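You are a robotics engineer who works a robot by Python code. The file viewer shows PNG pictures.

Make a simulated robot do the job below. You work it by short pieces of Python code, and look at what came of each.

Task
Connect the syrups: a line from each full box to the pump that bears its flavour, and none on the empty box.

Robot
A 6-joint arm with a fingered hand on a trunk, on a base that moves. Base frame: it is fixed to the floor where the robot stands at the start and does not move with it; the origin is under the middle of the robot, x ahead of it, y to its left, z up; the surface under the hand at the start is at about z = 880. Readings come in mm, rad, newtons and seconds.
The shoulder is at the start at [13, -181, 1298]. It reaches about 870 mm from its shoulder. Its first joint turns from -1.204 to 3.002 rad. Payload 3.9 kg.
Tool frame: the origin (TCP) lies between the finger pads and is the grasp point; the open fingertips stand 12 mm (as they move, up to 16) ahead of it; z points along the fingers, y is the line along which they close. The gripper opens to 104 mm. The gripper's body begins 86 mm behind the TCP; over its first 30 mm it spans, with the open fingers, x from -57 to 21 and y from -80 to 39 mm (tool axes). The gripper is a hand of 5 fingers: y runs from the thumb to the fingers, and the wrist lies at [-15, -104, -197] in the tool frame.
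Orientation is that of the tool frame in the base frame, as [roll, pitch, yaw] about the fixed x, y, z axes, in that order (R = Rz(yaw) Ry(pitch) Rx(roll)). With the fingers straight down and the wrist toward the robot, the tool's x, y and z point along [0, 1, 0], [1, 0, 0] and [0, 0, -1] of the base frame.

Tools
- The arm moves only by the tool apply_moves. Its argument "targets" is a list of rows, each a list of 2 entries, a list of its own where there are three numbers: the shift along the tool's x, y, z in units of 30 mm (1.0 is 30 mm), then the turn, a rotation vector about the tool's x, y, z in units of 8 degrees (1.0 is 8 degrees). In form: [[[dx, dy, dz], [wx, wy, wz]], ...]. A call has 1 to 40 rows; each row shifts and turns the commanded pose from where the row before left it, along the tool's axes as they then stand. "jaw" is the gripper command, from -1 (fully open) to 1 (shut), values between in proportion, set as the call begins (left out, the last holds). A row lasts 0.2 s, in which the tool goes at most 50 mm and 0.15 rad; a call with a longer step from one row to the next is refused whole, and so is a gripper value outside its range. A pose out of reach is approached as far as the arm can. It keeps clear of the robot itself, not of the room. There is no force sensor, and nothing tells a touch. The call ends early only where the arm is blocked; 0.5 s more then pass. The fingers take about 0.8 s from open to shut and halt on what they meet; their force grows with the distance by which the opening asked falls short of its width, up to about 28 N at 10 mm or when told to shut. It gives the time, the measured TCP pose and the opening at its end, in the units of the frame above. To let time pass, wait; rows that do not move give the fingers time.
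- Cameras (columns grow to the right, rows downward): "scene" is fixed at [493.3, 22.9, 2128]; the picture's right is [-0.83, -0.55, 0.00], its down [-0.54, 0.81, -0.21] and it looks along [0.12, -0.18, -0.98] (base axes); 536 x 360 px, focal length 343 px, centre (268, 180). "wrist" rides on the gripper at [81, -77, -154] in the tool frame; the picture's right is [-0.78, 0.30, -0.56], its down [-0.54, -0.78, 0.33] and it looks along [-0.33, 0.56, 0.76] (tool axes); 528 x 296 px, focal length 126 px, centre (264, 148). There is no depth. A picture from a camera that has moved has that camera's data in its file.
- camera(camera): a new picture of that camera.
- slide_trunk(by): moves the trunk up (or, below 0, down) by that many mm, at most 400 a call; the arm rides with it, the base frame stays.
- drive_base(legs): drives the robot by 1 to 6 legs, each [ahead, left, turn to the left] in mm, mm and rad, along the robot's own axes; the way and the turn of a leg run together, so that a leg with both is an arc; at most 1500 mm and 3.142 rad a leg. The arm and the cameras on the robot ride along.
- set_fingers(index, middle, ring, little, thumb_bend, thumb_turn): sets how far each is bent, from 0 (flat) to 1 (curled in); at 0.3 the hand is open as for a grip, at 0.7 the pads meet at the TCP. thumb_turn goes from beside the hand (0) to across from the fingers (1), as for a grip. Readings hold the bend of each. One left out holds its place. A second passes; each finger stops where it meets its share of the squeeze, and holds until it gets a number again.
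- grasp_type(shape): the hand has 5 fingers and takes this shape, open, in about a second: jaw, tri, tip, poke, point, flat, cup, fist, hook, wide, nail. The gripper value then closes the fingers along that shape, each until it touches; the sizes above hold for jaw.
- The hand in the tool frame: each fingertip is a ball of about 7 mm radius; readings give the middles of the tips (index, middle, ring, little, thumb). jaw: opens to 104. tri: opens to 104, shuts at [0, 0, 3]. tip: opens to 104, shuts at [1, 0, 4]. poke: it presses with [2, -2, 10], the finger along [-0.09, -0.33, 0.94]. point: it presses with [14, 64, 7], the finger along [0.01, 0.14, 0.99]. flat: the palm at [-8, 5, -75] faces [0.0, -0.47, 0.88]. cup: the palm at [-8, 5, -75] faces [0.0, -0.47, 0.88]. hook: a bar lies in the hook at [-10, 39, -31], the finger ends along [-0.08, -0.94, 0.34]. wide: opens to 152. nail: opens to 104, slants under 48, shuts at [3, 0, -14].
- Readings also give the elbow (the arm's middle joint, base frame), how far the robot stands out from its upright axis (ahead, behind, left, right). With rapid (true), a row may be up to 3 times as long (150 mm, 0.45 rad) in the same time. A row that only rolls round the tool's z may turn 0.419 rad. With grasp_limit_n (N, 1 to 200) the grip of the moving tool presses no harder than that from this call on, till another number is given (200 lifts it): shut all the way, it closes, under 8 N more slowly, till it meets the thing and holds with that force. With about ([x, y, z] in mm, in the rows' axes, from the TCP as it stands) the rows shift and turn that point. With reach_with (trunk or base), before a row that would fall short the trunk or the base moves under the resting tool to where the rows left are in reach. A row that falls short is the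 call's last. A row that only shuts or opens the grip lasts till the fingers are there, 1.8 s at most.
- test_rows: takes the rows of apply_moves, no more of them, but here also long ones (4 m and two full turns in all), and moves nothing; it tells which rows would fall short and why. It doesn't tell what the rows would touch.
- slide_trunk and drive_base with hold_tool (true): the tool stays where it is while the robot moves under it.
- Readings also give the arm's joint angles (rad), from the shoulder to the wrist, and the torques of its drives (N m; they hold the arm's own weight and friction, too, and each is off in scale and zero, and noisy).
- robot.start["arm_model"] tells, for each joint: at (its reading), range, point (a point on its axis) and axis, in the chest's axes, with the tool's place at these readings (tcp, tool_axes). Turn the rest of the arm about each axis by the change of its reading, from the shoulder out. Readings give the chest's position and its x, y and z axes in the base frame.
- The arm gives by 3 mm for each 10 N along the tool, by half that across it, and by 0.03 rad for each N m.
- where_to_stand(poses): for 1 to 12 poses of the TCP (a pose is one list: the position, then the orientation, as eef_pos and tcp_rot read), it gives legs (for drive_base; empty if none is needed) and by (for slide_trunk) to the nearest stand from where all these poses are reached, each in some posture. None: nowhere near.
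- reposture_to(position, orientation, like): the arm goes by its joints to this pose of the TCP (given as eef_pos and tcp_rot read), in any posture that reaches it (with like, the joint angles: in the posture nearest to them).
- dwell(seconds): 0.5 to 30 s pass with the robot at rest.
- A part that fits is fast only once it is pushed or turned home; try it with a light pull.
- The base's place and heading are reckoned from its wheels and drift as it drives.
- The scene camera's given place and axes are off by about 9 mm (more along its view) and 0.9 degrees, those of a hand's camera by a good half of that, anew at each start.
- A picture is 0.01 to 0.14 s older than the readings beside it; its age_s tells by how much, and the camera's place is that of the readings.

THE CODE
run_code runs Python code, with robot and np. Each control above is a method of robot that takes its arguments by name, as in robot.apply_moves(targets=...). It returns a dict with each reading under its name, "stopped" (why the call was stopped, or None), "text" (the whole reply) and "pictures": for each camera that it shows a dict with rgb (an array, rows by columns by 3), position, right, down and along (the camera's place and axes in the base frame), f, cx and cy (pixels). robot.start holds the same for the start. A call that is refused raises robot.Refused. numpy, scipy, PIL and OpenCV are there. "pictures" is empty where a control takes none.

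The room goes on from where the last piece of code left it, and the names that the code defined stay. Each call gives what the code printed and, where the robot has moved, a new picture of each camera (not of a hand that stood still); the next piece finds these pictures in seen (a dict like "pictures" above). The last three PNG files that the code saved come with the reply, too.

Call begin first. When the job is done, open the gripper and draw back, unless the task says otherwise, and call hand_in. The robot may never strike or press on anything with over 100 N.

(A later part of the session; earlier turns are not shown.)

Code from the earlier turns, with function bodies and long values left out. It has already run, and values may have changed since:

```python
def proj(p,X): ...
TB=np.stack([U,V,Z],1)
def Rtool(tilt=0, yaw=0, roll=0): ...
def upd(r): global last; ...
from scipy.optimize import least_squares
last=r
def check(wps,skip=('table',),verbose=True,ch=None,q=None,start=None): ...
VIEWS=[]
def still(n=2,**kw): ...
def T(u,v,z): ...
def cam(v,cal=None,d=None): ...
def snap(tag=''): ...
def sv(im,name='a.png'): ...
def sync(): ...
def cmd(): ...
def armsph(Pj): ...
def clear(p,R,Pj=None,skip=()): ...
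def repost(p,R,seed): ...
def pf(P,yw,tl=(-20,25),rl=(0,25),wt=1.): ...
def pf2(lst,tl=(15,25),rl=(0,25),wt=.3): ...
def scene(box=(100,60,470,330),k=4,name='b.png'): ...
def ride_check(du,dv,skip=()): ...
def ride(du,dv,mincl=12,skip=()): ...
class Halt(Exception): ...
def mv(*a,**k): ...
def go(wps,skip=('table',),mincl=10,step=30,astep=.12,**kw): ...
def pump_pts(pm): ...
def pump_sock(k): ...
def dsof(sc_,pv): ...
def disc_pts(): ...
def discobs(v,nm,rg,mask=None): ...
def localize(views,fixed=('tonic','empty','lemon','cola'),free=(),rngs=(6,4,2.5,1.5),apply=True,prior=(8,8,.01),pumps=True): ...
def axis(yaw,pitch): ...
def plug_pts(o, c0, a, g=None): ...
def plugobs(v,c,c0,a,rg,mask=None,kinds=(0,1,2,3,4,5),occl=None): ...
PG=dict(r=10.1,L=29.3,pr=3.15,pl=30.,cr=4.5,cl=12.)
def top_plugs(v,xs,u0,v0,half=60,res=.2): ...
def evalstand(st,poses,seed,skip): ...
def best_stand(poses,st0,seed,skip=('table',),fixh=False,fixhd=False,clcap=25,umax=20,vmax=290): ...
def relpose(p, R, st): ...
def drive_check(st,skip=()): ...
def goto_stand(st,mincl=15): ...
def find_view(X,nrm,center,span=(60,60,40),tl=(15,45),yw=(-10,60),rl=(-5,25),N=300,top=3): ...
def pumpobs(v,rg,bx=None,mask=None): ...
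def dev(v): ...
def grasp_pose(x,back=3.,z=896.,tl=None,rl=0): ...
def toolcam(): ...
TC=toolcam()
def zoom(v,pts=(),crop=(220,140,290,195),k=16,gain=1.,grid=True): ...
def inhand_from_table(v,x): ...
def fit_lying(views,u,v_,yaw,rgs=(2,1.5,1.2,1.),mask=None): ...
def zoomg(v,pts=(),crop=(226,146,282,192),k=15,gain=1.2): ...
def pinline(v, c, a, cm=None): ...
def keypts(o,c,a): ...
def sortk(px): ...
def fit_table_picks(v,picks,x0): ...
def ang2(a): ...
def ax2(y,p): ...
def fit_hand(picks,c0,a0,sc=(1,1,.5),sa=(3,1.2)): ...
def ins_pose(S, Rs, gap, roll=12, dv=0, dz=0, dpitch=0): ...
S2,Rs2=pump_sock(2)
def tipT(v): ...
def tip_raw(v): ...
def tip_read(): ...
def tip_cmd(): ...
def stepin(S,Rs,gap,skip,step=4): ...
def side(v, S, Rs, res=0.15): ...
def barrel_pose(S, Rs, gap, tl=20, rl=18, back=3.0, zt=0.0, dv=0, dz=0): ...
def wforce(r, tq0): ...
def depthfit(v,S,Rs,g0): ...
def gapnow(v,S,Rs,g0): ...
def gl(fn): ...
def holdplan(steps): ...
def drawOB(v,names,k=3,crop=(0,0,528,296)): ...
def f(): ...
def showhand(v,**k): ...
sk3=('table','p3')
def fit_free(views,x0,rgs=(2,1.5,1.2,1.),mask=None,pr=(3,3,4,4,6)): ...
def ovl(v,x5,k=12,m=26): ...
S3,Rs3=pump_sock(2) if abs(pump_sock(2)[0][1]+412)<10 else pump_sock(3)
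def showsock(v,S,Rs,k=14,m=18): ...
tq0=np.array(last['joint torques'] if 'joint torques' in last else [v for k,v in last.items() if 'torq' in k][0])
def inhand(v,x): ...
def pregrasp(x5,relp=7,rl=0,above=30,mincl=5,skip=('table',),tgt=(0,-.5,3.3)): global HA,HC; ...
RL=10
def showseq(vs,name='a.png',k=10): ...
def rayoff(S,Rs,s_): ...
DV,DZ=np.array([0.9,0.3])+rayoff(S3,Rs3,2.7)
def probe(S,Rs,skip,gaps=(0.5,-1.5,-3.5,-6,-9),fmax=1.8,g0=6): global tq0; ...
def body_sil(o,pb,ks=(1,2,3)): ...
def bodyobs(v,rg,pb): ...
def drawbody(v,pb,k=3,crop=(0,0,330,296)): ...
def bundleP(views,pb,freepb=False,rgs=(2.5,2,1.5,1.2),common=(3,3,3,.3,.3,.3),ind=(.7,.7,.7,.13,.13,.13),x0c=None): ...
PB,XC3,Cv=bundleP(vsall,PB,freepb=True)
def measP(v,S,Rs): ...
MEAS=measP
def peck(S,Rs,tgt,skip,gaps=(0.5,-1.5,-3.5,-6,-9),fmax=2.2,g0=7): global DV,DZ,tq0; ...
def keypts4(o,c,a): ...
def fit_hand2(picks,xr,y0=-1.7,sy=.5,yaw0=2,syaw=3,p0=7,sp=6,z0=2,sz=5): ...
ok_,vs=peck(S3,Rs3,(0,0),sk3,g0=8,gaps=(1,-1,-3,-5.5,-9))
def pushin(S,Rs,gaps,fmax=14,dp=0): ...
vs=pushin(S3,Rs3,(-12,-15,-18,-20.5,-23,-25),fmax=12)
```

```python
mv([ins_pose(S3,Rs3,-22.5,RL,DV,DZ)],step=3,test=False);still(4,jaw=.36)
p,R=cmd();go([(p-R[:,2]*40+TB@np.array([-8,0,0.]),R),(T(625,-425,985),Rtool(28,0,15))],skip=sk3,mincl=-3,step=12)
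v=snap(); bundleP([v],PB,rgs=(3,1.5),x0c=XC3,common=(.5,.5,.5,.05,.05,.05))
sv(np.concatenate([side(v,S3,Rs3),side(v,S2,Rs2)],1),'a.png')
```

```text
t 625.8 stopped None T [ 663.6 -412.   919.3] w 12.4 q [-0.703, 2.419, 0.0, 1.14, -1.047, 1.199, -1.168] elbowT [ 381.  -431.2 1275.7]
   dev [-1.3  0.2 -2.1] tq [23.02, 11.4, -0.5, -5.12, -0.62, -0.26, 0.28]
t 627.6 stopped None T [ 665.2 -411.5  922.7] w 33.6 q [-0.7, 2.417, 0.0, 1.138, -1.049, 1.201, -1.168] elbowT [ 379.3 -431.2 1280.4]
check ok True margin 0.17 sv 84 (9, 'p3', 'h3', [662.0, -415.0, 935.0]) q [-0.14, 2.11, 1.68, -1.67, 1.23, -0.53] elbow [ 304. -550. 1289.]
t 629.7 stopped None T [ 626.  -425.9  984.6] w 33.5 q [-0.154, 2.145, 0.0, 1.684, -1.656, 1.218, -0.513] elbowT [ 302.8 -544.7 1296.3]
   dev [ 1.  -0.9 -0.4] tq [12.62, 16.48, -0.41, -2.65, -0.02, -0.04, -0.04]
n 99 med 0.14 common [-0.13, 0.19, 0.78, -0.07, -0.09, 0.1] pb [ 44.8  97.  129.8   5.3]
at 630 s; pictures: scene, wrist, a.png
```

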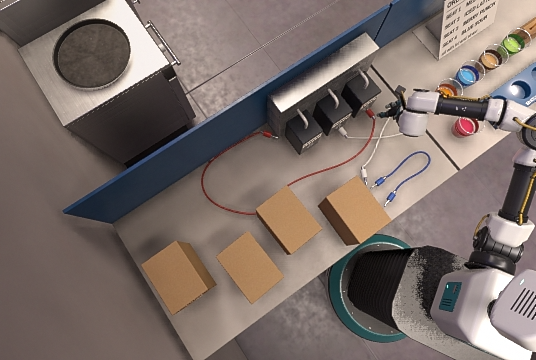

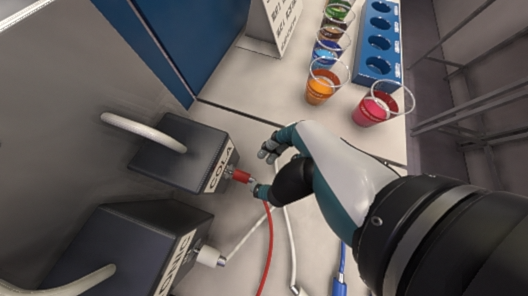

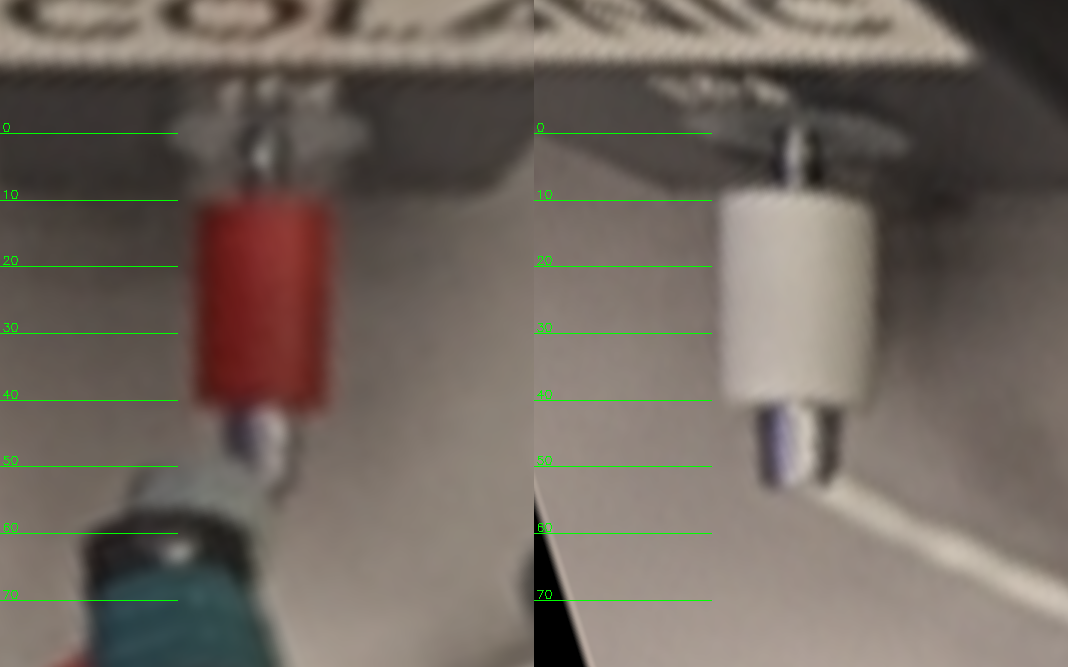

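```python
gR=depthfit(v,S3,Rs3,11);gW=depthfit(v,S2,Rs2,10.3)
kr=dict(tl=22,rl=15,back=1,zt=3.,dv=0.6,dz=0)
upd(robot.grasp_type(shape='tip'));still(2,jaw=.35)
p,R=barrel_pose(S3,Rs3,gR[0],**kr)
go([(p-R[:,2]*35,R),(p,R)],skip=sk3,mincl=-3,step=10)
va=snap();bundleP([va],PB,rgs=(3,1.5),x0c=XC3,common=(.5,.5,.5,.05,.05,.05));c_=cam(va)
print('barrel in hand',c_['R'].T@(S3-Rs3[:,0]*(gR[0]+14.65)-c_['p']));depthfit(va,S3,Rs3,gR[0]);sv(zoomg(va),'a.png')
```

```text
gap 12.2 yaw -1.4 pitch 0.1 22
gap 10.8 yaw -0.8 pitch -0.1 21
t 630.6 stopped None T [ 625.2 -424.4  986.5] w 98.3 q [-0.154, 2.147, 0.0, 1.682, -1.653, 1.222, -0.517] elbowT [ 300.3 -543.8 1295.3]
t 632.5 stopped None T [ 625.2 -424.4  986.4] w 34.2 q [-0.154, 2.147, 0.0, 1.682, -1.653, 1.222, -0.517] elbowT [ 300.3 -543.8 1295.3]
check ok True margin 0.29 sv 98 (39, 'p3', 'h3', [658.0, -412.0, 927.0]) q [-0.48, 2.27, 1.46, -1.42, 1.0, -0.65] elbow [ 351. -487. 1291.]
t 634.5 stopped None T [ 659.6 -411.9  926.7] w 35.0 q [-0.482, 2.295, 0.0, 1.466, -1.419, 1.011, -0.635] elbowT [ 347.6 -480.9 1292.9]
   dev [ 1.4  0.2 -0.1] tq [17.65, 12.96, -0.57, -2.91, -0.13, 0.0, 0.04]
n 41 med 0.09 common [0.17, -0.41, 0.78, -0.07, -0.09, 0.07] pb [ 44.8  97.  129.8   5.3]
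barrel in hand [-1.7  0.4  3.4]
gap 12.6 yaw -1.1 pitch 0.2 22
at 635 s; pictures: scene, wrist, a.png
```

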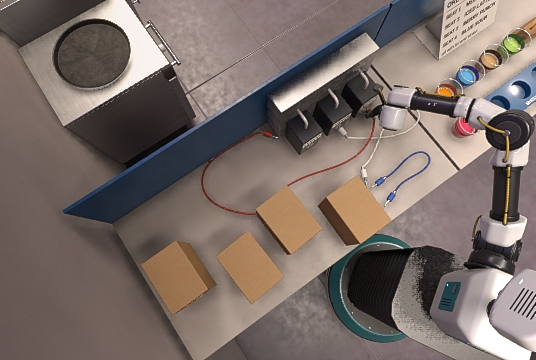

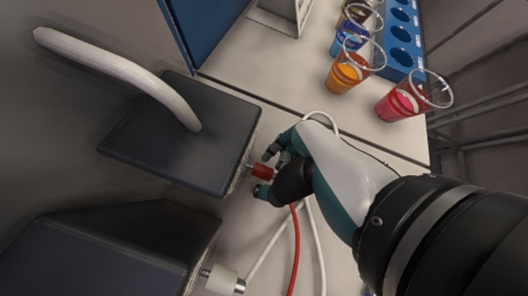

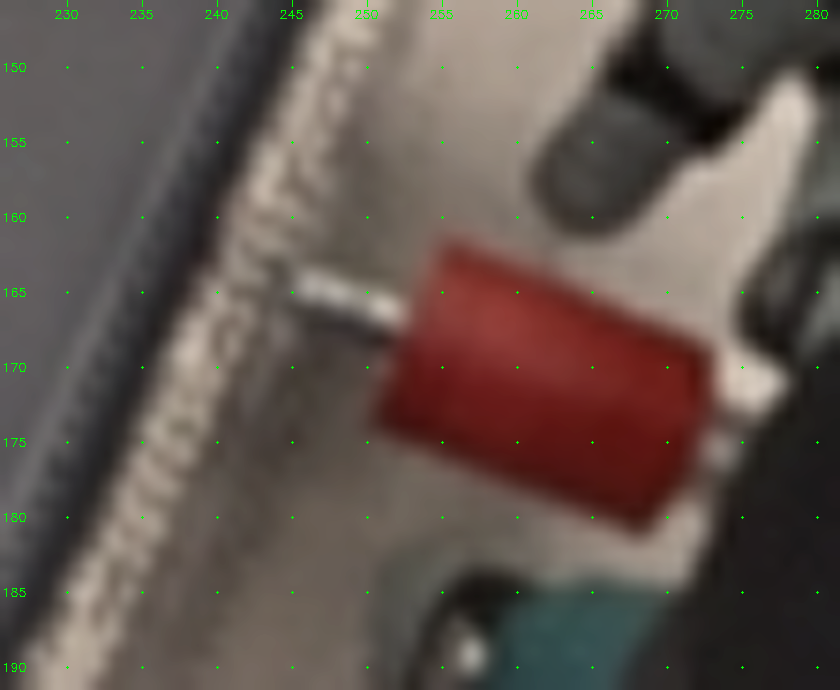

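```python
kr['back']=5;mv([barrel_pose(S3,Rs3,12.4,**kr)],step=3,test=False);still(4,jaw=.88)
tq0=np.array(last['joint torques'])
import io,contextlib
def pgap(S,Rs,g0):
    v=snap()
    with contextlib.redirect_stdout(io.StringIO()): bundleP([v],PB,rgs=(3,1.5),x0c=XC3,common=(.5,.5,.5,.05,.05,.05))
    return depthfit(v,S,Rs,g0)[0],v
g_,v=pgap(S3,Rs3,12.4);vs=[v]
for g in (10,8,6,4,2,0):
    mv([barrel_pose(S3,Rs3,g,**kr)],step=2,test=False);F=wforce(last,tq0);g_,v=pgap(S3,Rs3,g_);vs.append(v);print('  cmd',g,'F',F)
    if -F[0]>15: break
ims=[zoomg(v,k=8) for v in vs];n=len(ims);ims+=[0*ims[0]]*3;sv(np.concatenate([np.concatenate(ims[j:j+3],1) for j in range(0,n,3)],0),'a.png')
```

```text
t 635.3 stopped None T [ 655.1 -411.2  926.9] w 35.0 q [-0.464, 2.286, 0.0, 1.489, -1.436, 1.018, -0.618] elbowT [ 343.5 -485.5 1294.5]
   dev [1.1 0.8 0.1] tq [16.87, 13.0, -0.39, -3.28, 0.0, 0.11, -0.08]
t 637.1 stopped None T [ 655.4 -411.3  926.6] w 16.3 q [-0.466, 2.286, 0.0, 1.487, -1.435, 1.019, -0.618] elbowT [ 347.6 -483.6 1294.6]
gap 13.0 yaw 1.0 pitch 0.0 17
t 637.8 stopped None T [ 655.3 -411.8  927.3] w 16.3 q [-0.471, 2.29, 0.0, 1.48, -1.428, 1.018, -0.625] elbowT [ 347.2 -483.4 1293.4]
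   dev [-1.1  0.3  0.5] tq [17.46, 14.83, -0.37, -4.39, -0.43, -0.44, 0.05]
gap 12.1 yaw 0.8 pitch 0.0 17
  cmd 10 F [-3.3 -0.2  0.2]
t 638.4 stopped None T [ 655.9 -412.1  927. ] w 16.3 q [-0.478, 2.293, 0.0, 1.471, -1.419, 1.016, -0.632] elbowT [ 349.2 -482.7 1295.9]
   dev [-2.4 -0.   0.2] tq [18.17, 15.26, -0.4, -5.29, -0.84, -0.84, 0.18]
gap 12.2 yaw 1.5 pitch 0.0 18
  cmd 8 F [-6.6  0.4  0.4]
t 639.3 stopped None T [ 656.4 -411.9  925.5] w 16.2 q [-0.487, 2.297, 0.0, 1.464, -1.41, 1.012, -0.639] elbowT [ 353.8 -482.1 1296.1]
   dev [-4.   0.2 -1.3] tq [19.2, 15.25, -0.44, -5.67, -1.14, -1.31, 0.31]
gap 12.0 yaw 2.1 pitch 0.0 18
  cmd 6 F [-9.6  0.4  1.1]
t 639.8 stopped None T [ 656.8 -412.2  925.9] w 16.2 q [-0.487, 2.295, 0.0, 1.459, -1.408, 1.012, -0.644] elbowT [ 353.8 -482.1 1296.1]
   dev [-5.6 -0.1 -0.9] tq [19.48, 14.79, -0.41, -6.42, -1.4, -1.38, 0.39]
gap 11.6 yaw 2.3 pitch 0.0 18
  cmd 4 F [-11.1   1.4   1.1]
t 640.6 stopped None T [ 657.4 -410.5  925.5] w 16.2 q [-0.494, 2.299, 0.0, 1.45, -1.398, 1.011, -0.651] elbowT [ 346.6 -481.3 1294.2]
   dev [-7.   1.6 -1.3] tq [20.61, 15.83, -0.42, -7.24, -1.84, -1.79, 0.54]
gap 11.1 yaw 2.0 pitch 0.0 18
  cmd 2 F [-14.1   2.    0.5]
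t 641.4 stopped None T [ 663.6 -411.2  925.3] w 16.2 q [-0.504, 2.306, 0.0, 1.436, -1.388, 1.002, -0.66] elbowT [ 354.8 -476.4 1293.8]
   dev [-2.8  0.9 -1.5] tq [20.0, 15.13, -0.45, -6.02, -1.3, -1.31, 0.42]
gap 298932.4 yaw 0.0 pitch -0.0 0
  cmd 0 F [-10.1   1.2   0.2]
at 641 s; pictures: scene, wrist, a.png
```

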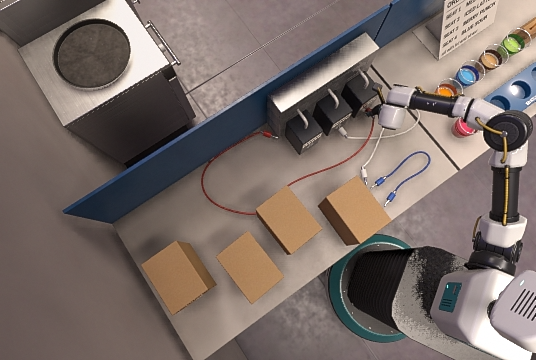

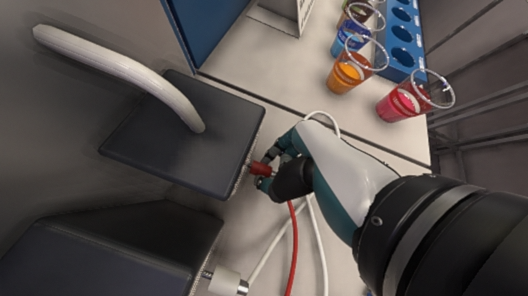

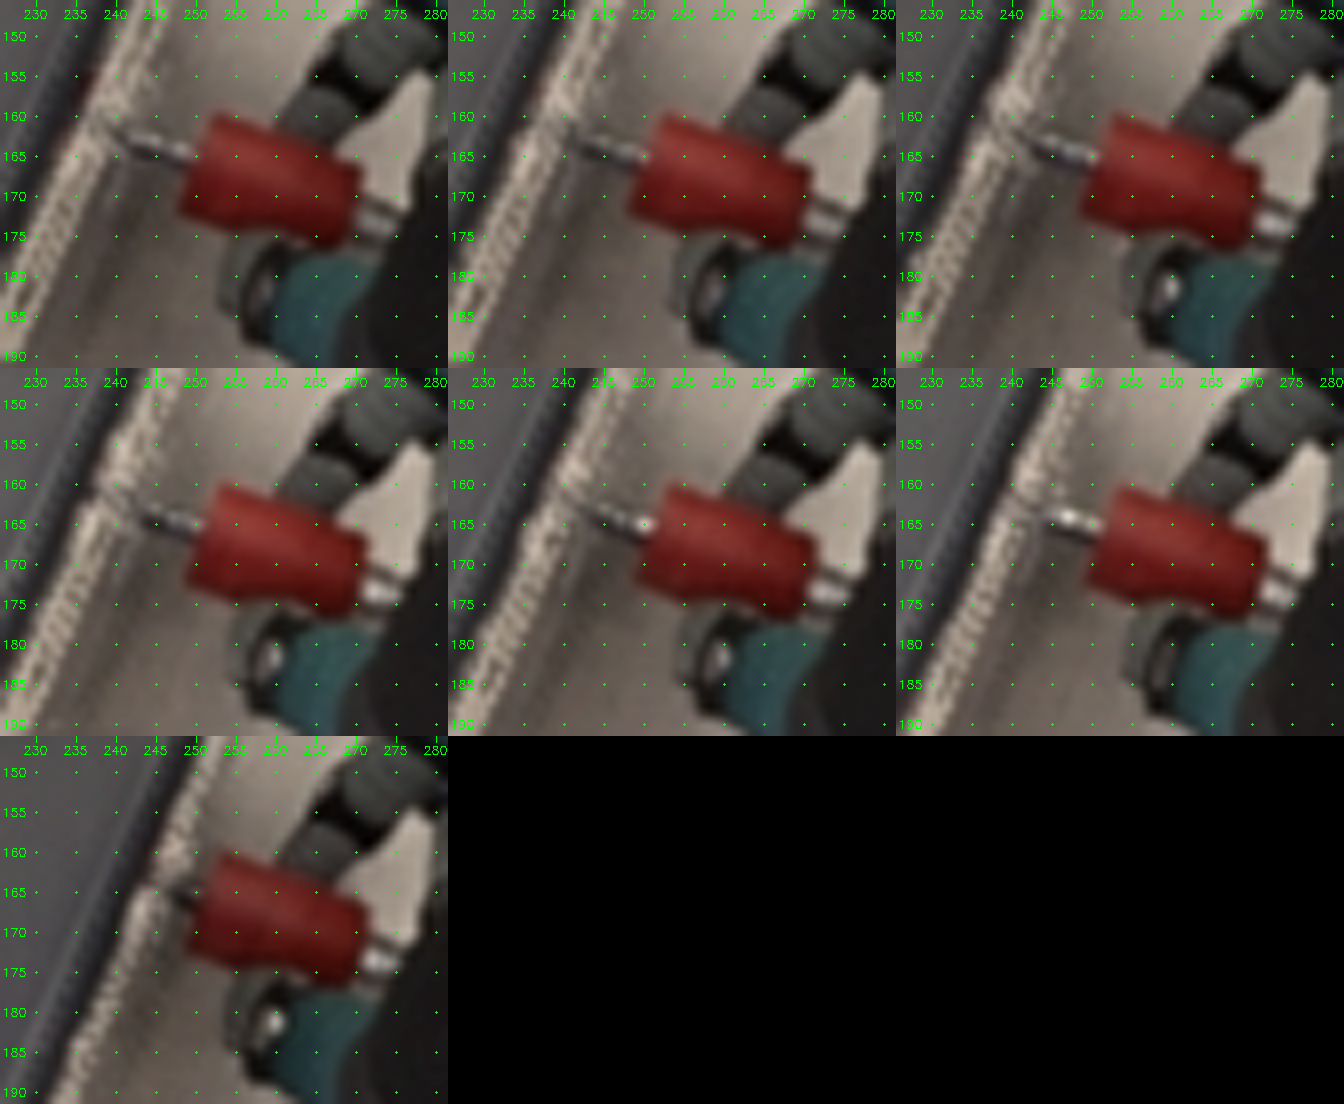

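```python
g_,v=pgap(S3,Rs3,5.5);vs=[v]
for g in (-2,-4,-6,-8,-10):
    mv([barrel_pose(S3,Rs3,g,**kr)],step=2,test=False);F=wforce(last,tq0);g1,v=pgap(S3,Rs3,max(0,g_-1));g_=g1 if abs(g1-g_)<8 else g_;vs.append(v);print('  cmd',g,'F',F,'tcp',cam(v)['p'])
    if -F[0]>17: break
ims=[zoomg(v,k=8,gain=1.7) for v in vs];n=len(ims);ims+=[0*ims[0]]*3;sv(np.concatenate([np.concatenate(ims[j:j+3],1) for j in range(0,n,3)],0),'a.png')
```

```text
gap 972.2 yaw 0.0 pitch -0.0 0
t 641.9 stopped None T [ 664.3 -411.   925.3] w 16.2 q [-0.51, 2.309, 0.0, 1.429, -1.382, 0.998, -0.665] elbowT [ 353.6 -472.2 1293. ]
   dev [-4.1  1.1 -1.5] tq [20.34, 14.13, -0.43, -5.9, -1.31, -1.16, 0.35]
gap 971.2 yaw 0.0 pitch 0.0 0
  cmd -2 F [-9.5  1.6  0.4] tcp [ 665.3 -412.2  926.5]
t 642.6 stopped None T [ 665.6 -411.9  926. ] w 16.2 q [-0.513, 2.309, 0.0, 1.421, -1.377, 0.997, -0.672] elbowT [ 354.3 -478.4 1289.7]
   dev [-4.8  0.2 -0.8] tq [19.39, 15.11, -0.42, -6.44, -1.33, -1.24, 0.41]
gap 970.2 yaw 0.0 pitch 0.0 0
  cmd -4 F [-10.2   1.7   0.2] tcp [ 666.7 -412.5  926.5]
t 643.2 stopped None T [ 668.3 -411.1  926.2] w 16.2 q [-0.52, 2.314, 0.0, 1.412, -1.367, 0.993, -0.677] elbowT [ 355.  -476.4 1293.4]
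   dev [-4.1  1.  -0.6] tq [19.88, 15.27, -0.43, -6.5, -1.25, -1.46, 0.42]
gap 969.2 yaw 0.0 pitch 0.0 0
  cmd -6 F [-10.7   1.   -0.1] tcp [ 668.1 -412.5  926.4]
t 643.7 stopped None T [ 668.6 -411.1  926.3] w 16.2 q [-0.525, 2.316, 0.0, 1.405, -1.36, 0.993, -0.684] elbowT [ 356.3 -472.1 1292.2]
   dev [-5.8  1.  -0.5] tq [20.83, 15.73, -0.41, -7.21, -1.43, -1.98, 0.49]
gap 968.2 yaw 0.0 pitch 0.0 0
  cmd -8 F [-13.4   0.5  -0.3] tcp [ 669.4 -412.4  926.4]
t 644.5 stopped None T [ 668.5 -411.6  927.2] w 16.2 q [-0.531, 2.32, 0.0, 1.398, -1.353, 0.991, -0.691] elbowT [ 353.8 -472.5 1290.9]
   dev [-7.8  0.6  0.4] tq [21.57, 15.97, -0.48, -8.25, -1.95, -2.24, 0.68]
gap 967.2 yaw 0.0 pitch 0.0 0
  cmd -10 F [-16.5   2.1  -0.4] tcp [ 670.  -412.4  926.5]
at 645 s; pictures: scene, wrist, a.png
```

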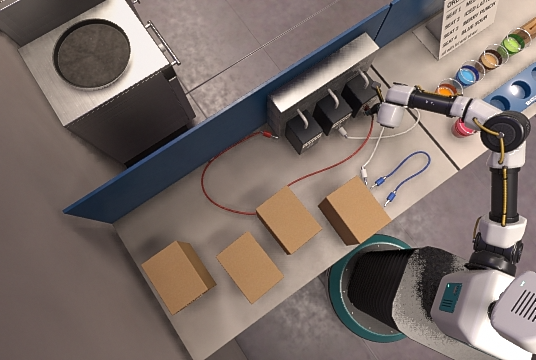

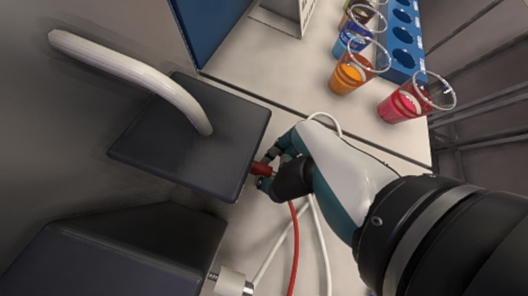

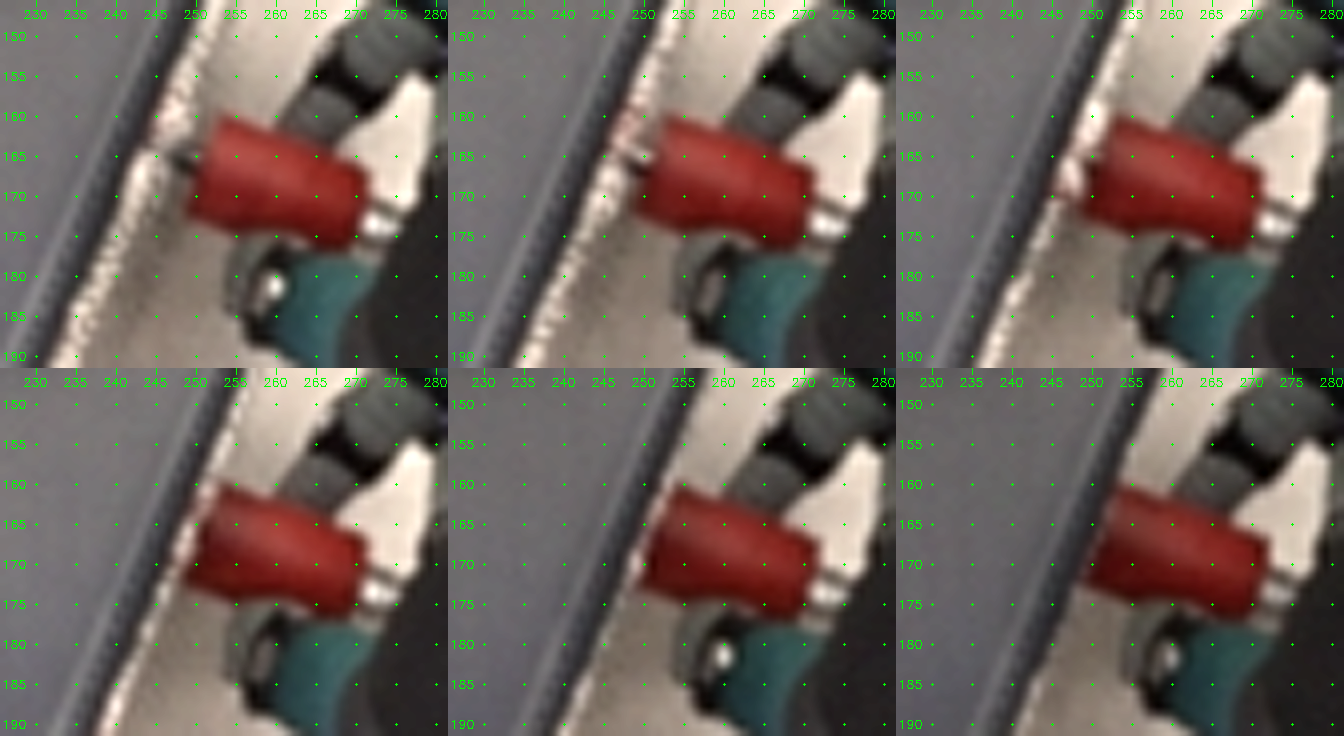

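```python
for g in (-2,1,4,-3,-9,0):
    mv([barrel_pose(S3,Rs3,g,**kr)],step=3,test=False);F=wforce(last,tq0);v=snap();MEAS(v,S3,Rs3);print('  cmd',g,'F',F,'tcp',cam(v)['p'])
still(4,jaw=.35)
p,R=cmd();go([(p-R[:,2]*45,R),(T(615,-400,985),Rtool(28,0,15))],skip=sk3,mincl=-3,step=12)
v=snap();bundleP([v],PB,rgs=(3,1.5),x0c=XC3,common=(.5,.5,.5,.05,.05,.05));sv(np.concatenate([side(v,S3,Rs3),side(v,S2,Rs2)],1),'a.png')
```

```text
t 645.4 stopped None T [ 667.7 -411.7  925.9] w 16.2 q [-0.51, 2.309, 0.0, 1.424, -1.381, 0.997, -0.667] elbowT [ 351.8 -476.9 1294.4]
   dev [-0.7  0.4 -0.9] tq [18.88, 13.55, -0.5, -4.5, -0.78, -0.24, 0.19]
  cmd -2 F [-3.7  1.7 -0.2] tcp [ 669.4 -412.5  926.3]
t 645.8 stopped None T [ 666.3 -411.8  925.7] w 16.2 q [-0.501, 2.304, 0.0, 1.436, -1.395, 0.998, -0.654] elbowT [ 350.8 -477.  1295.4]
   dev [ 0.9  0.3 -1.1] tq [17.83, 13.11, -0.49, -3.17, -0.24, 0.51, 0.02]
  cmd 1 F [ 1.6  1.3 -1. ] tcp [ 668.5 -412.2  926.4]
t 646.4 stopped None T [ 664.8 -411.9  927.3] w 16.1 q [-0.49, 2.3, 0.0, 1.449, -1.407, 1.0, -0.644] elbowT [ 351.2 -477.2 1294.7]
   dev [2.4 0.2 0.5] tq [17.38, 12.65, -0.52, -2.09, 0.2, 1.24, -0.12]
  cmd 4 F [ 6.6  1.3 -2.4] tcp [ 667.3 -412.   926.7]
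t 647.2 stopped None T [ 667.4 -411.3  926.2] w 16.1 q [-0.51, 2.313, 0.0, 1.424, -1.381, 0.997, -0.665] elbowT [ 355.3 -476.5 1294. ]
   dev [-2.   0.8 -0.6] tq [19.26, 14.82, -0.47, -4.76, -0.66, -0.56, 0.16]
  cmd -3 F [-4.2  0.4 -1.4] tcp [ 668.  -412.1  927. ]
t 647.8 stopped None T [ 668.4 -411.6  926.9] w 16.1 q [-0.529, 2.32, 0.0, 1.4, -1.354, 0.993, -0.686] elbowT [ 357.4 -473.1 1293.1]
   dev [-6.9  0.5  0.1] tq [21.18, 16.06, -0.45, -7.39, -1.63, -1.9, 0.45]
  cmd -9 F [-13.5   1.4  -0.7] tcp [ 670.  -412.3  926.8]
t 648.7 stopped None T [ 667.8 -413.2  926.8] w 16.1 q [-0.506, 2.309, 0.0, 1.429, -1.388, 0.998, -0.66] elbowT [ 354.6 -476.4 1295.5]
   dev [ 1.4 -1.2 -0. ] tq [18.98, 13.54, -0.58, -3.76, -0.45, -0.07, 0.11]
  cmd 0 F [-1.4  0.7 -1. ] tcp [ 668.8 -412.4  926.5]
t 650.4 stopped None T [ 666.4 -411.9  927.2] w 34.8 q [-0.501, 2.306, 0.0, 1.435, -1.393, 0.998, -0.658] elbowT [ 352.8 -478.3 1294.7]
check ok True margin 0.30 sv 98 (38, 'p3', 'h3', [661.0, -416.0, 940.0]) q [-0.18, 2.21, 1.72, -1.61, 1.19, -0.45] elbow [ 308. -527. 1309.]
t 652.5 stopped None T [ 615.  -400.6  984.6] w 34.8 q [-0.199, 2.238, 0.0, 1.724, -1.595, 1.176, -0.436] elbowT [ 308.3 -522.4 1314.5]
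   dev [ 0.  -0.6 -0.4] tq [13.12, 15.24, -0.49, -2.87, -0.03, -0.01, -0.08]
n 119 med 0.12 common [0.14, -0.37, 0.81, -0.08, -0.08, 0.06] pb [ 44.8  97.  129.8   5.3]
at 653 s; pictures: scene, wrist, a.png
```

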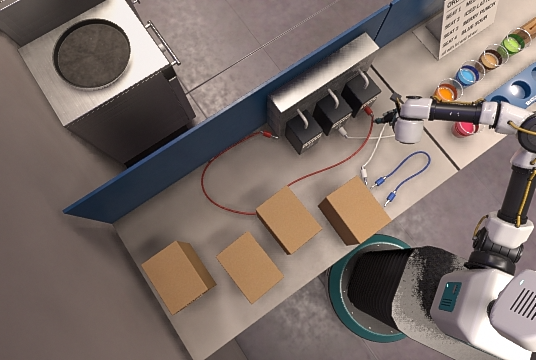

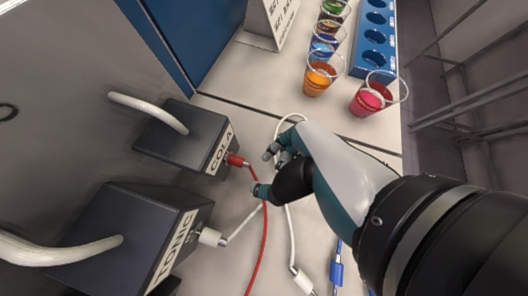

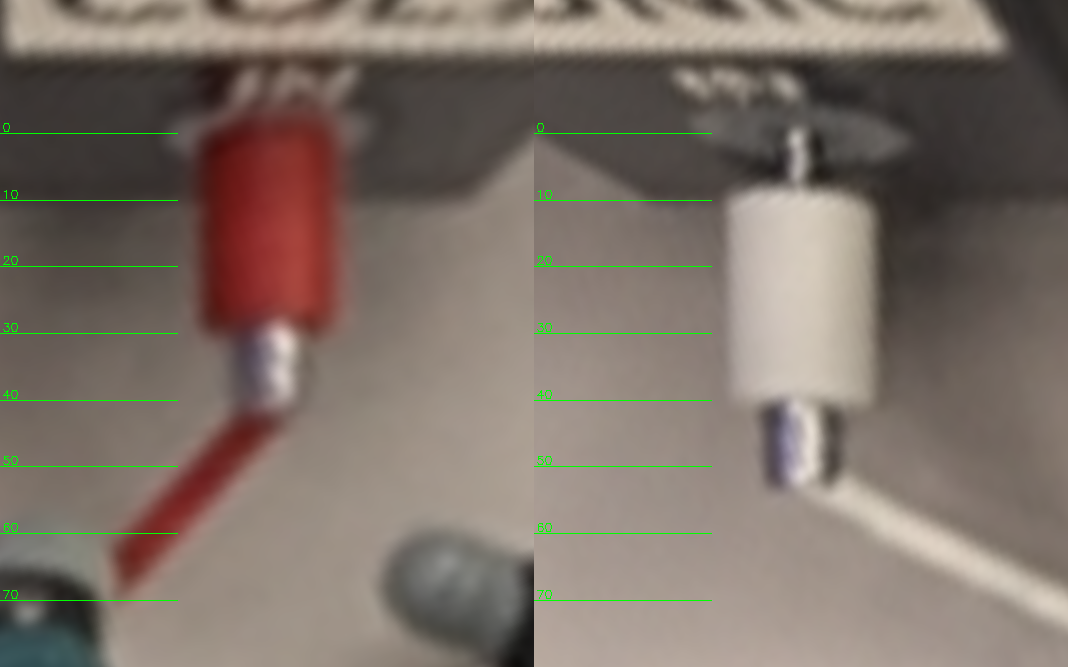

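```python
kw_=dict(tl=22,rl=15,back=4,zt=3.,dv=0.6,dz=0);sk2=('table','p2','p1')
r=ride(0,130);v=sync();localize([v],rngs=(4,3,2,1.5));PB_,XC3,_=bundleP([v],PB,common=(1,1,1,.1,.1,.1))
p,R=barrel_pose(S2,Rs2,10.6,**kw_)
check([(p-R[:,2]*35,R),(p,R),barrel_pose(S2,Rs2,-12,**kw_)],skip=sk2,start=cmd())
go([(p-R[:,2]*35,R),(p,R)],skip=sk2,mincl=-3,step=10)
va=snap();MEAS(va,S2,Rs2);c_=cam(va)
print('barrel in hand',c_['R'].T@(S2-Rs2[:,0]*(10.6+14.65)-c_['p']),dev(va));depthfit(va,S2,Rs2,10.6);sv(zoomg(va),'a.png')
```

```text
ride clearance (52, 'lemon', 'w1')
t 654.2 stopped None T [ 616.3 -267.8  985.7] w 34.8 q [-0.201, 2.241, 0.0, 1.723, -1.59, 1.176, -0.436] elbowT [ 307.5 -389.3 1317.4]
base [-28.7 -73.3  29.9]
loc n 96 med 0.08 corr [-0.9 -0.9] yaw -0.15 {}
n 167 med 0.13 common [-0.13, 0.01, 0.52, 0.02, 0.01, 0.0] pb [ 44.8  97.  129.8   5.3]
check ok True margin 0.26 sv 102 (17, 'p2', 'h3', [680.0, -282.0, 927.0]) q [-0.54, 2.31, 1.36, -1.34, 0.97, -0.73] elbow [ 361. -342. 1286.]
check ok True margin 0.30 sv 102 (40, 'p2', 'h3', [657.0, -282.0, 927.0]) q [-0.46, 2.26, 1.47, -1.43, 1.01, -0.65] elbow [ 350. -359. 1289.]
t 656.5 stopped None T [ 656.2 -281.7  927.3] w 34.8 q [-0.464, 2.278, 0.0, 1.478, -1.422, 1.012, -0.641] elbowT [ 345.6 -358.1 1292.7]
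   dev [-1.2  0.4  0.5] tq [16.92, 13.18, -0.43, -2.79, -0.12, 0.01, 0.04]
barrel in hand [3.2 0.3 4.1] (array([ 0.6, -0.3, -0.1]), array([0.2, 0.2, 0.1]))
gap 11.4 yaw -1.6 pitch 0.1 16
at 657 s; pictures: scene, wrist, a.png
```

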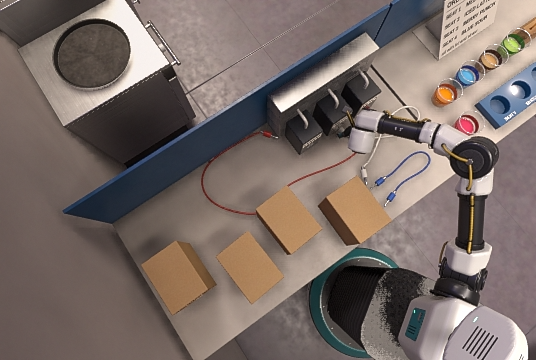

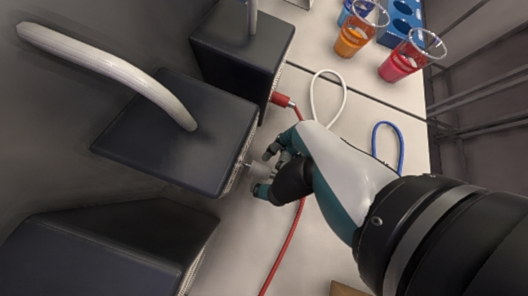

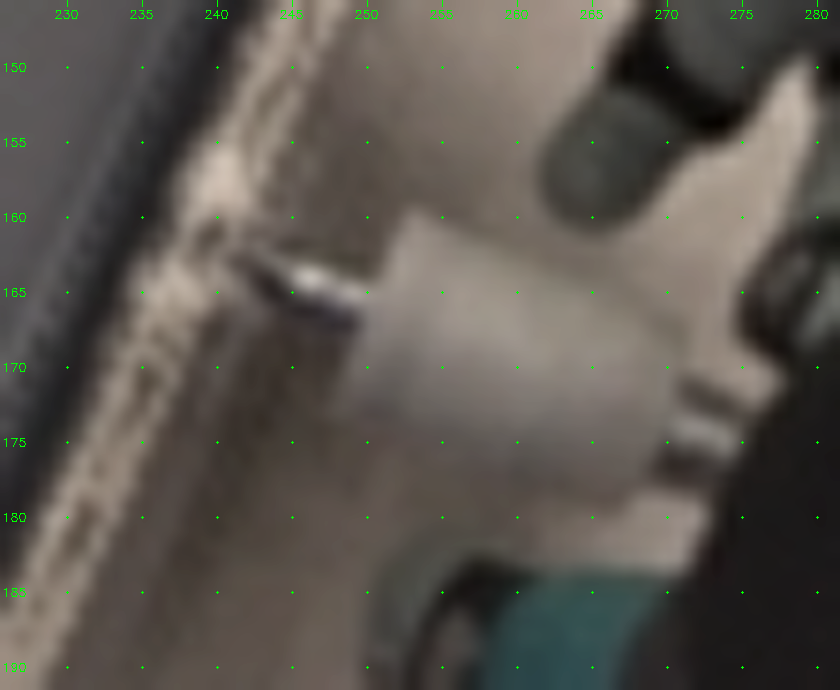

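```python
still(4,jaw=.95);tq0=np.array(last['joint torques']);print(last['fingertips'])
def pushhome(S,Rs,kw,gaps,fmax=27,stop=None):
    vs=[]
    for g in gaps:
        mv([barrel_pose(S,Rs,g,**kw)],step=3,test=False);F=Rs.T@wforce(last,tq0);v=snap();MEAS(v,S,Rs);vs.append(v)
        C=cam(v);gg=-(Rs.T@(C['p']+C['R']@[0,0,kw['zt']]-S))[0]-14.65-kw['back'];print('  cmd',g,'F',F,'gap by hand %.1f'%gg)
        if -F[0]>fmax or (stop is not None and gg<stop and -F[0]>14): break
    return vs
def showz(vs,name='a.png',k=8,gain=1.6,**kw):
    ims=[zoomg(v,k=k,gain=gain,**kw) for v in vs];n=len(ims);ims+=[0*ims[0]]*3;sv(np.concatenate([np.concatenate(ims[j:j+3],1) for j in range(0,n,3)],0),name)
vs=pushhome(S2,Rs2,kw_,(7,4,2,0,-2,-4,-6,-8,-10,-12,-14),stop=-2.5);showz(vs)
```

```text
t 658.5 stopped None T [ 656.1 -282.5  925.2] w 13.9 q [-0.466, 2.278, 0.0, 1.478, -1.422, 1.012, -0.639] elbowT [ 345.6 -358.6 1291.5]
[[0.4, 12.6, 4.0], [-8.3, -2.9, -56.3], [-24.7, -6.0, -62.5], [-36.4, -8.3, -68.9], [0.2, -14.5, 3.8]]
t 659.4 stopped None T [ 657.3 -281.9  925.4] w 13.5 q [-0.478, 2.283, 0.0, 1.463, -1.407, 1.009, -0.653] elbowT [ 350.1 -357.8 1295.3]
   dev [-3.7  0.3 -1.4] tq [17.73, 14.97, -0.46, -5.18, -0.81, -0.85, 0.29]
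  cmd 7 F [-6.1 -0.   0.4] gap by hand 9.8
t 660.0 stopped None T [ 657.2 -282.5  925. ] w 13.7 q [-0.485, 2.288, 0.0, 1.454, -1.396, 1.007, -0.66] elbowT [ 348.9 -353.2 1292.9]
   dev [-6.7 -0.4 -1.8] tq [19.27, 15.59, -0.37, -6.31, -1.37, -1.38, 0.35]
  cmd 4 F [-10.    0.7   0.3] gap by hand 9.2
t 660.6 stopped None T [ 659.7 -280.6  925.1] w 13.3 q [-0.492, 2.292, 0.0, 1.445, -1.388, 1.004, -0.668] elbowT [ 351.3 -354.9 1290.9]
   dev [-6.2  1.5 -1.7] tq [20.27, 16.29, -0.41, -7.45, -1.76, -1.85, 0.52]
  cmd 2 F [-13.4   1.2  -0.4] gap by hand 8.9
t 661.3 stopped None T [ 661.  -280.7  926.3] w 13.3 q [-0.499, 2.297, 0.0, 1.435, -1.377, 1.0, -0.675] elbowT [ 350.3 -348.9 1293.1]
   dev [-6.9  1.4 -0.5] tq [20.02, 15.84, -0.36, -6.73, -1.48, -1.62, 0.44]
  cmd 0 F [-11.3   0.7  -0.3] gap by hand 6.0
t 661.9 stopped None T [ 665.7 -280.3  924.9] w 13.3 q [-0.508, 2.299, 0.0, 1.422, -1.368, 0.995, -0.684] elbowT [ 350.9 -350.8 1291.4]
   dev [-4.3  1.9 -1.9] tq [19.92, 14.96, -0.44, -6.98, -1.62, -1.46, 0.47]
  cmd -2 F [-11.5   1.9   0.1] gap by hand 3.2
t 662.5 stopped None T [ 667.  -281.8  926.2] w 13.3 q [-0.513, 2.304, 0.0, 1.415, -1.361, 0.993, -0.689] elbowT [ 351.  -349.1 1292. ]
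   dev [-5.   0.3 -0.6] tq [19.87, 15.38, -0.46, -6.82, -1.51, -1.42, 0.46]
  cmd -4 F [-10.8   1.5  -0.5] gap by hand 1.7
t 663.0 stopped None T [ 668.7 -281.2  924.5] w 13.4 q [-0.52, 2.306, 0.0, 1.405, -1.353, 0.99, -0.7] elbowT [ 357.6 -347.4 1289.7]
   dev [-5.3  1.  -2.3] tq [20.05, 14.78, -0.55, -7.02, -1.66, -1.49, 0.53]
  cmd -6 F [-11.8   2.2   0.2] gap by hand -0.5
t 663.5 stopped None T [ 669.1 -281.3  926.2] w 13.4 q [-0.524, 2.309, 0.0, 1.4, -1.349, 0.988, -0.703] elbowT [ 356.2 -346.5 1289.6]
   dev [-6.9  0.9 -0.6] tq [20.46, 15.32, -0.46, -7.56, -1.62, -1.81, 0.59]
  cmd -8 F [-13.    1.4  -0.7] gap by hand -1.4
t 663.9 stopped None T [ 669.6 -281.5  926.5] w 13.3 q [-0.527, 2.309, 0.0, 1.393, -1.34, 0.988, -0.712] elbowT [ 356.2 -342.1 1292.8]
   dev [-8.3  0.7 -0.3] tq [21.98, 15.27, -0.5, -8.98, -2.37, -1.97, 0.82]
  cmd -10 F [-16.2   4.2  -1.6] gap by hand -1.4
t 664.3 stopped None T [ 672.4 -282.7  925.8] w 13.2 q [-0.534, 2.313, 0.0, 1.382, -1.33, 0.986, -0.717] elbowT [ 358.3 -344.2 1289.9]
   dev [-7.6 -0.5 -1. ] tq [20.93, 15.52, -0.5, -8.72, -2.44, -2.02, 0.62]
  cmd -12 F [-16.9   4.4   0.7] gap by hand -3.1
at 664 s; pictures: scene, wrist, a.png
```

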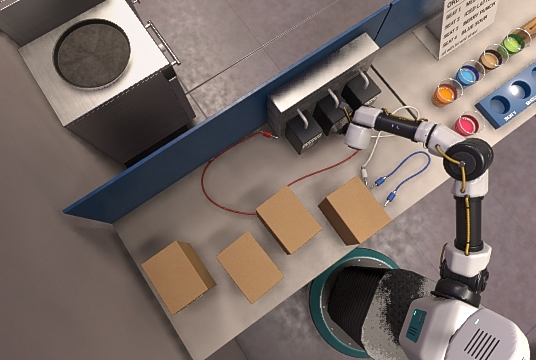

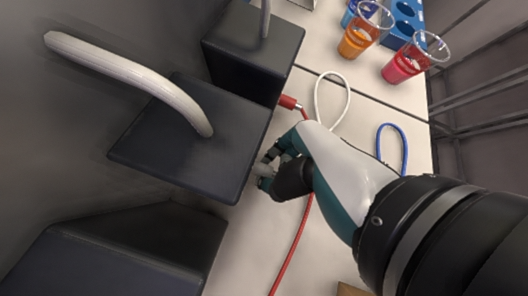

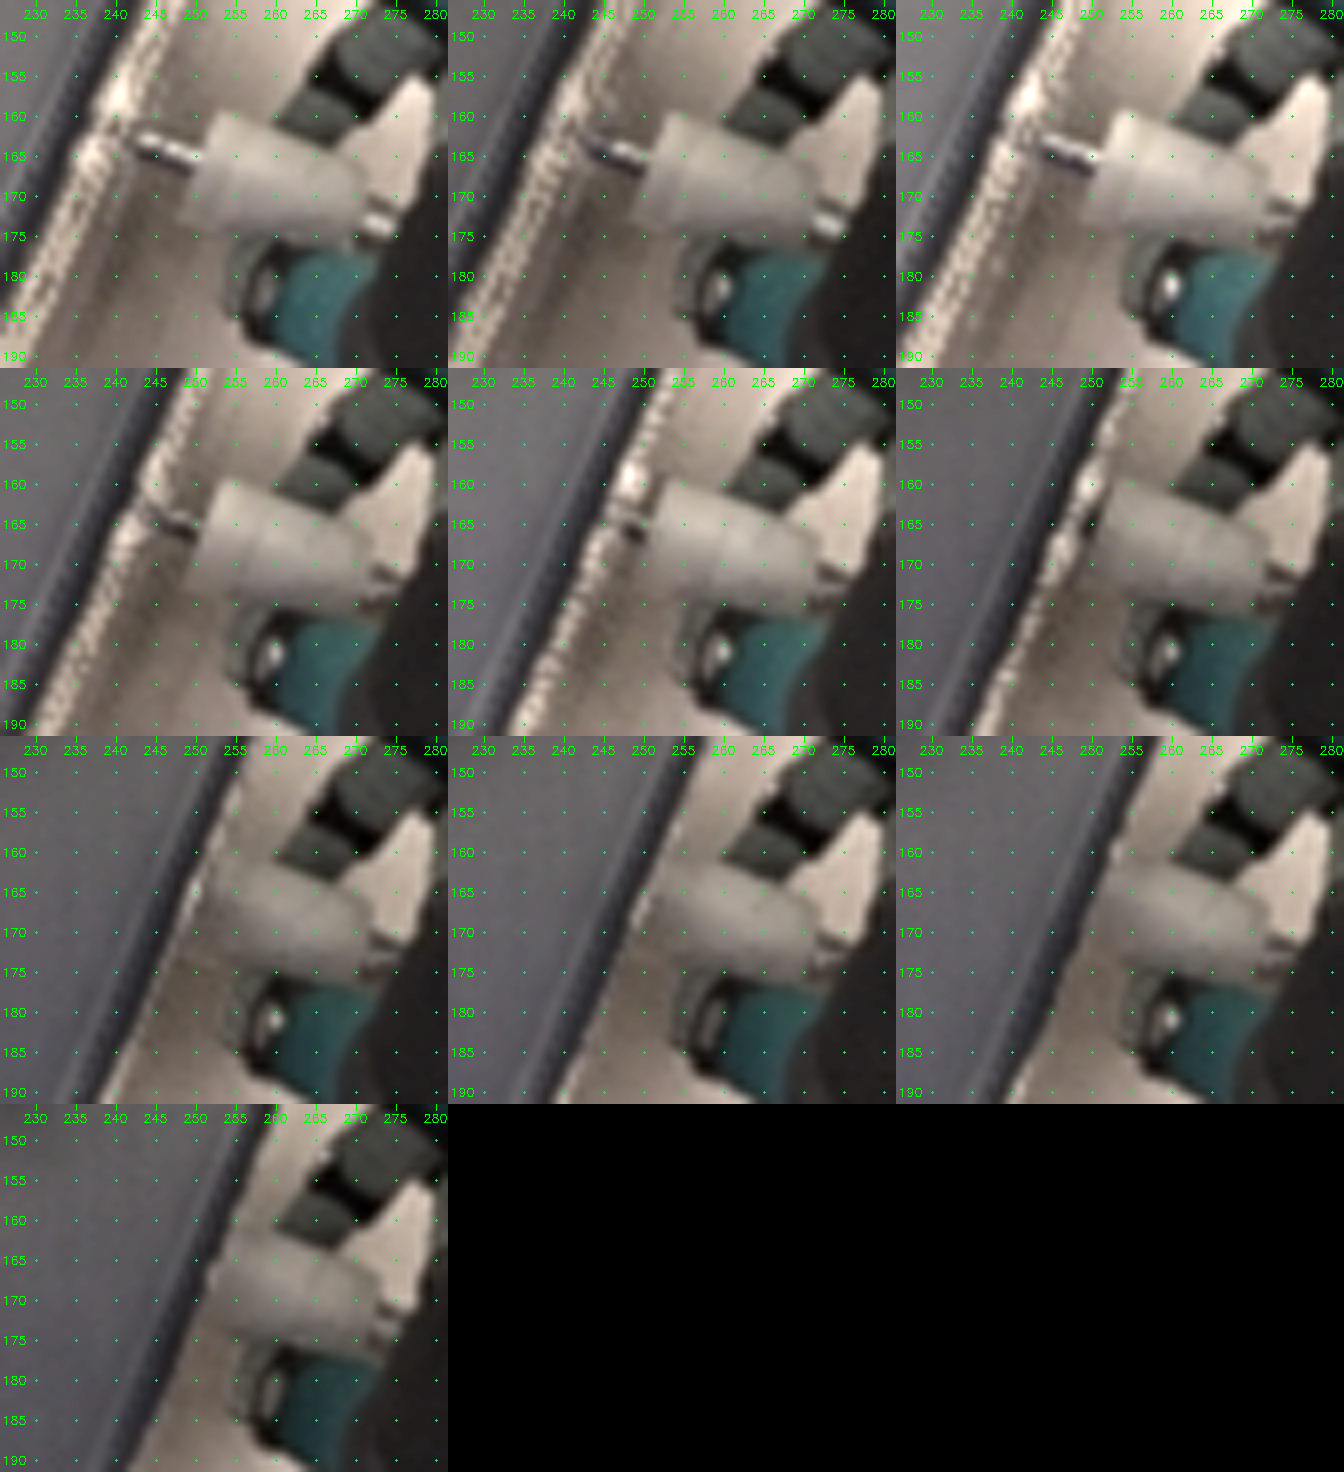

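```python
mv([barrel_pose(S2,Rs2,-2,**kw_)],step=3,test=False);still(4,jaw=.35)
p,R=cmd();go([(p-R[:,2]*45,R),(T(600,-310,1000),Rtool(28,0,18))],skip=sk2,mincl=-3,step=12)
v=snap();bundleP([v],PB,rgs=(3,1.5),x0c=XC3,common=(.5,.5,.5,.05,.05,.05));sv(np.concatenate([side(v,S2,Rs2),side(v,S3,Rs3)],1),'a.png');scene((150,70,450,280),4)
```

```text
t 665.4 stopped None T [ 670.2 -281.6  924.9] w 12.9 q [-0.51, 2.302, 0.0, 1.415, -1.367, 0.99, -0.686] elbowT [ 354.8 -349.  1289.8]
   dev [ 0.2  0.5 -1.9] tq [18.62, 13.36, -0.44, -4.21, -0.8, -0.02, 0.17]
t 667.3 stopped None T [ 669.9 -282.   927.3] w 34.6 q [-0.506, 2.302, 0.0, 1.417, -1.372, 0.991, -0.684] elbowT [ 355.  -345.4 1292.6]
check ok True margin 0.30 sv 21 (34, 'p2', 'h3', [664.0, -286.0, 940.0]) q [0.22, 1.78, 1.78, -1.89, 1.56, -0.63] elbow [ 281. -480. 1201.]
t 669.9 stopped None T [ 598.7 -309.8  999.5] w 34.6 q [0.188, 1.819, 0.0, 1.78, -1.859, 1.531, -0.613] elbowT [ 276.5 -477.7 1213.8]
   dev [-1.3  0.2 -0.5] tq [10.17, 18.18, -0.5, -1.34, 0.0, -0.06, 0.0]
n 142 med 0.11 common [-0.08, -0.12, 0.6, 0.02, 0.01, 0.01] pb [ 44.8  97.  129.8   5.3]
at 670 s; pictures: scene, wrist, a.png, b.png
```

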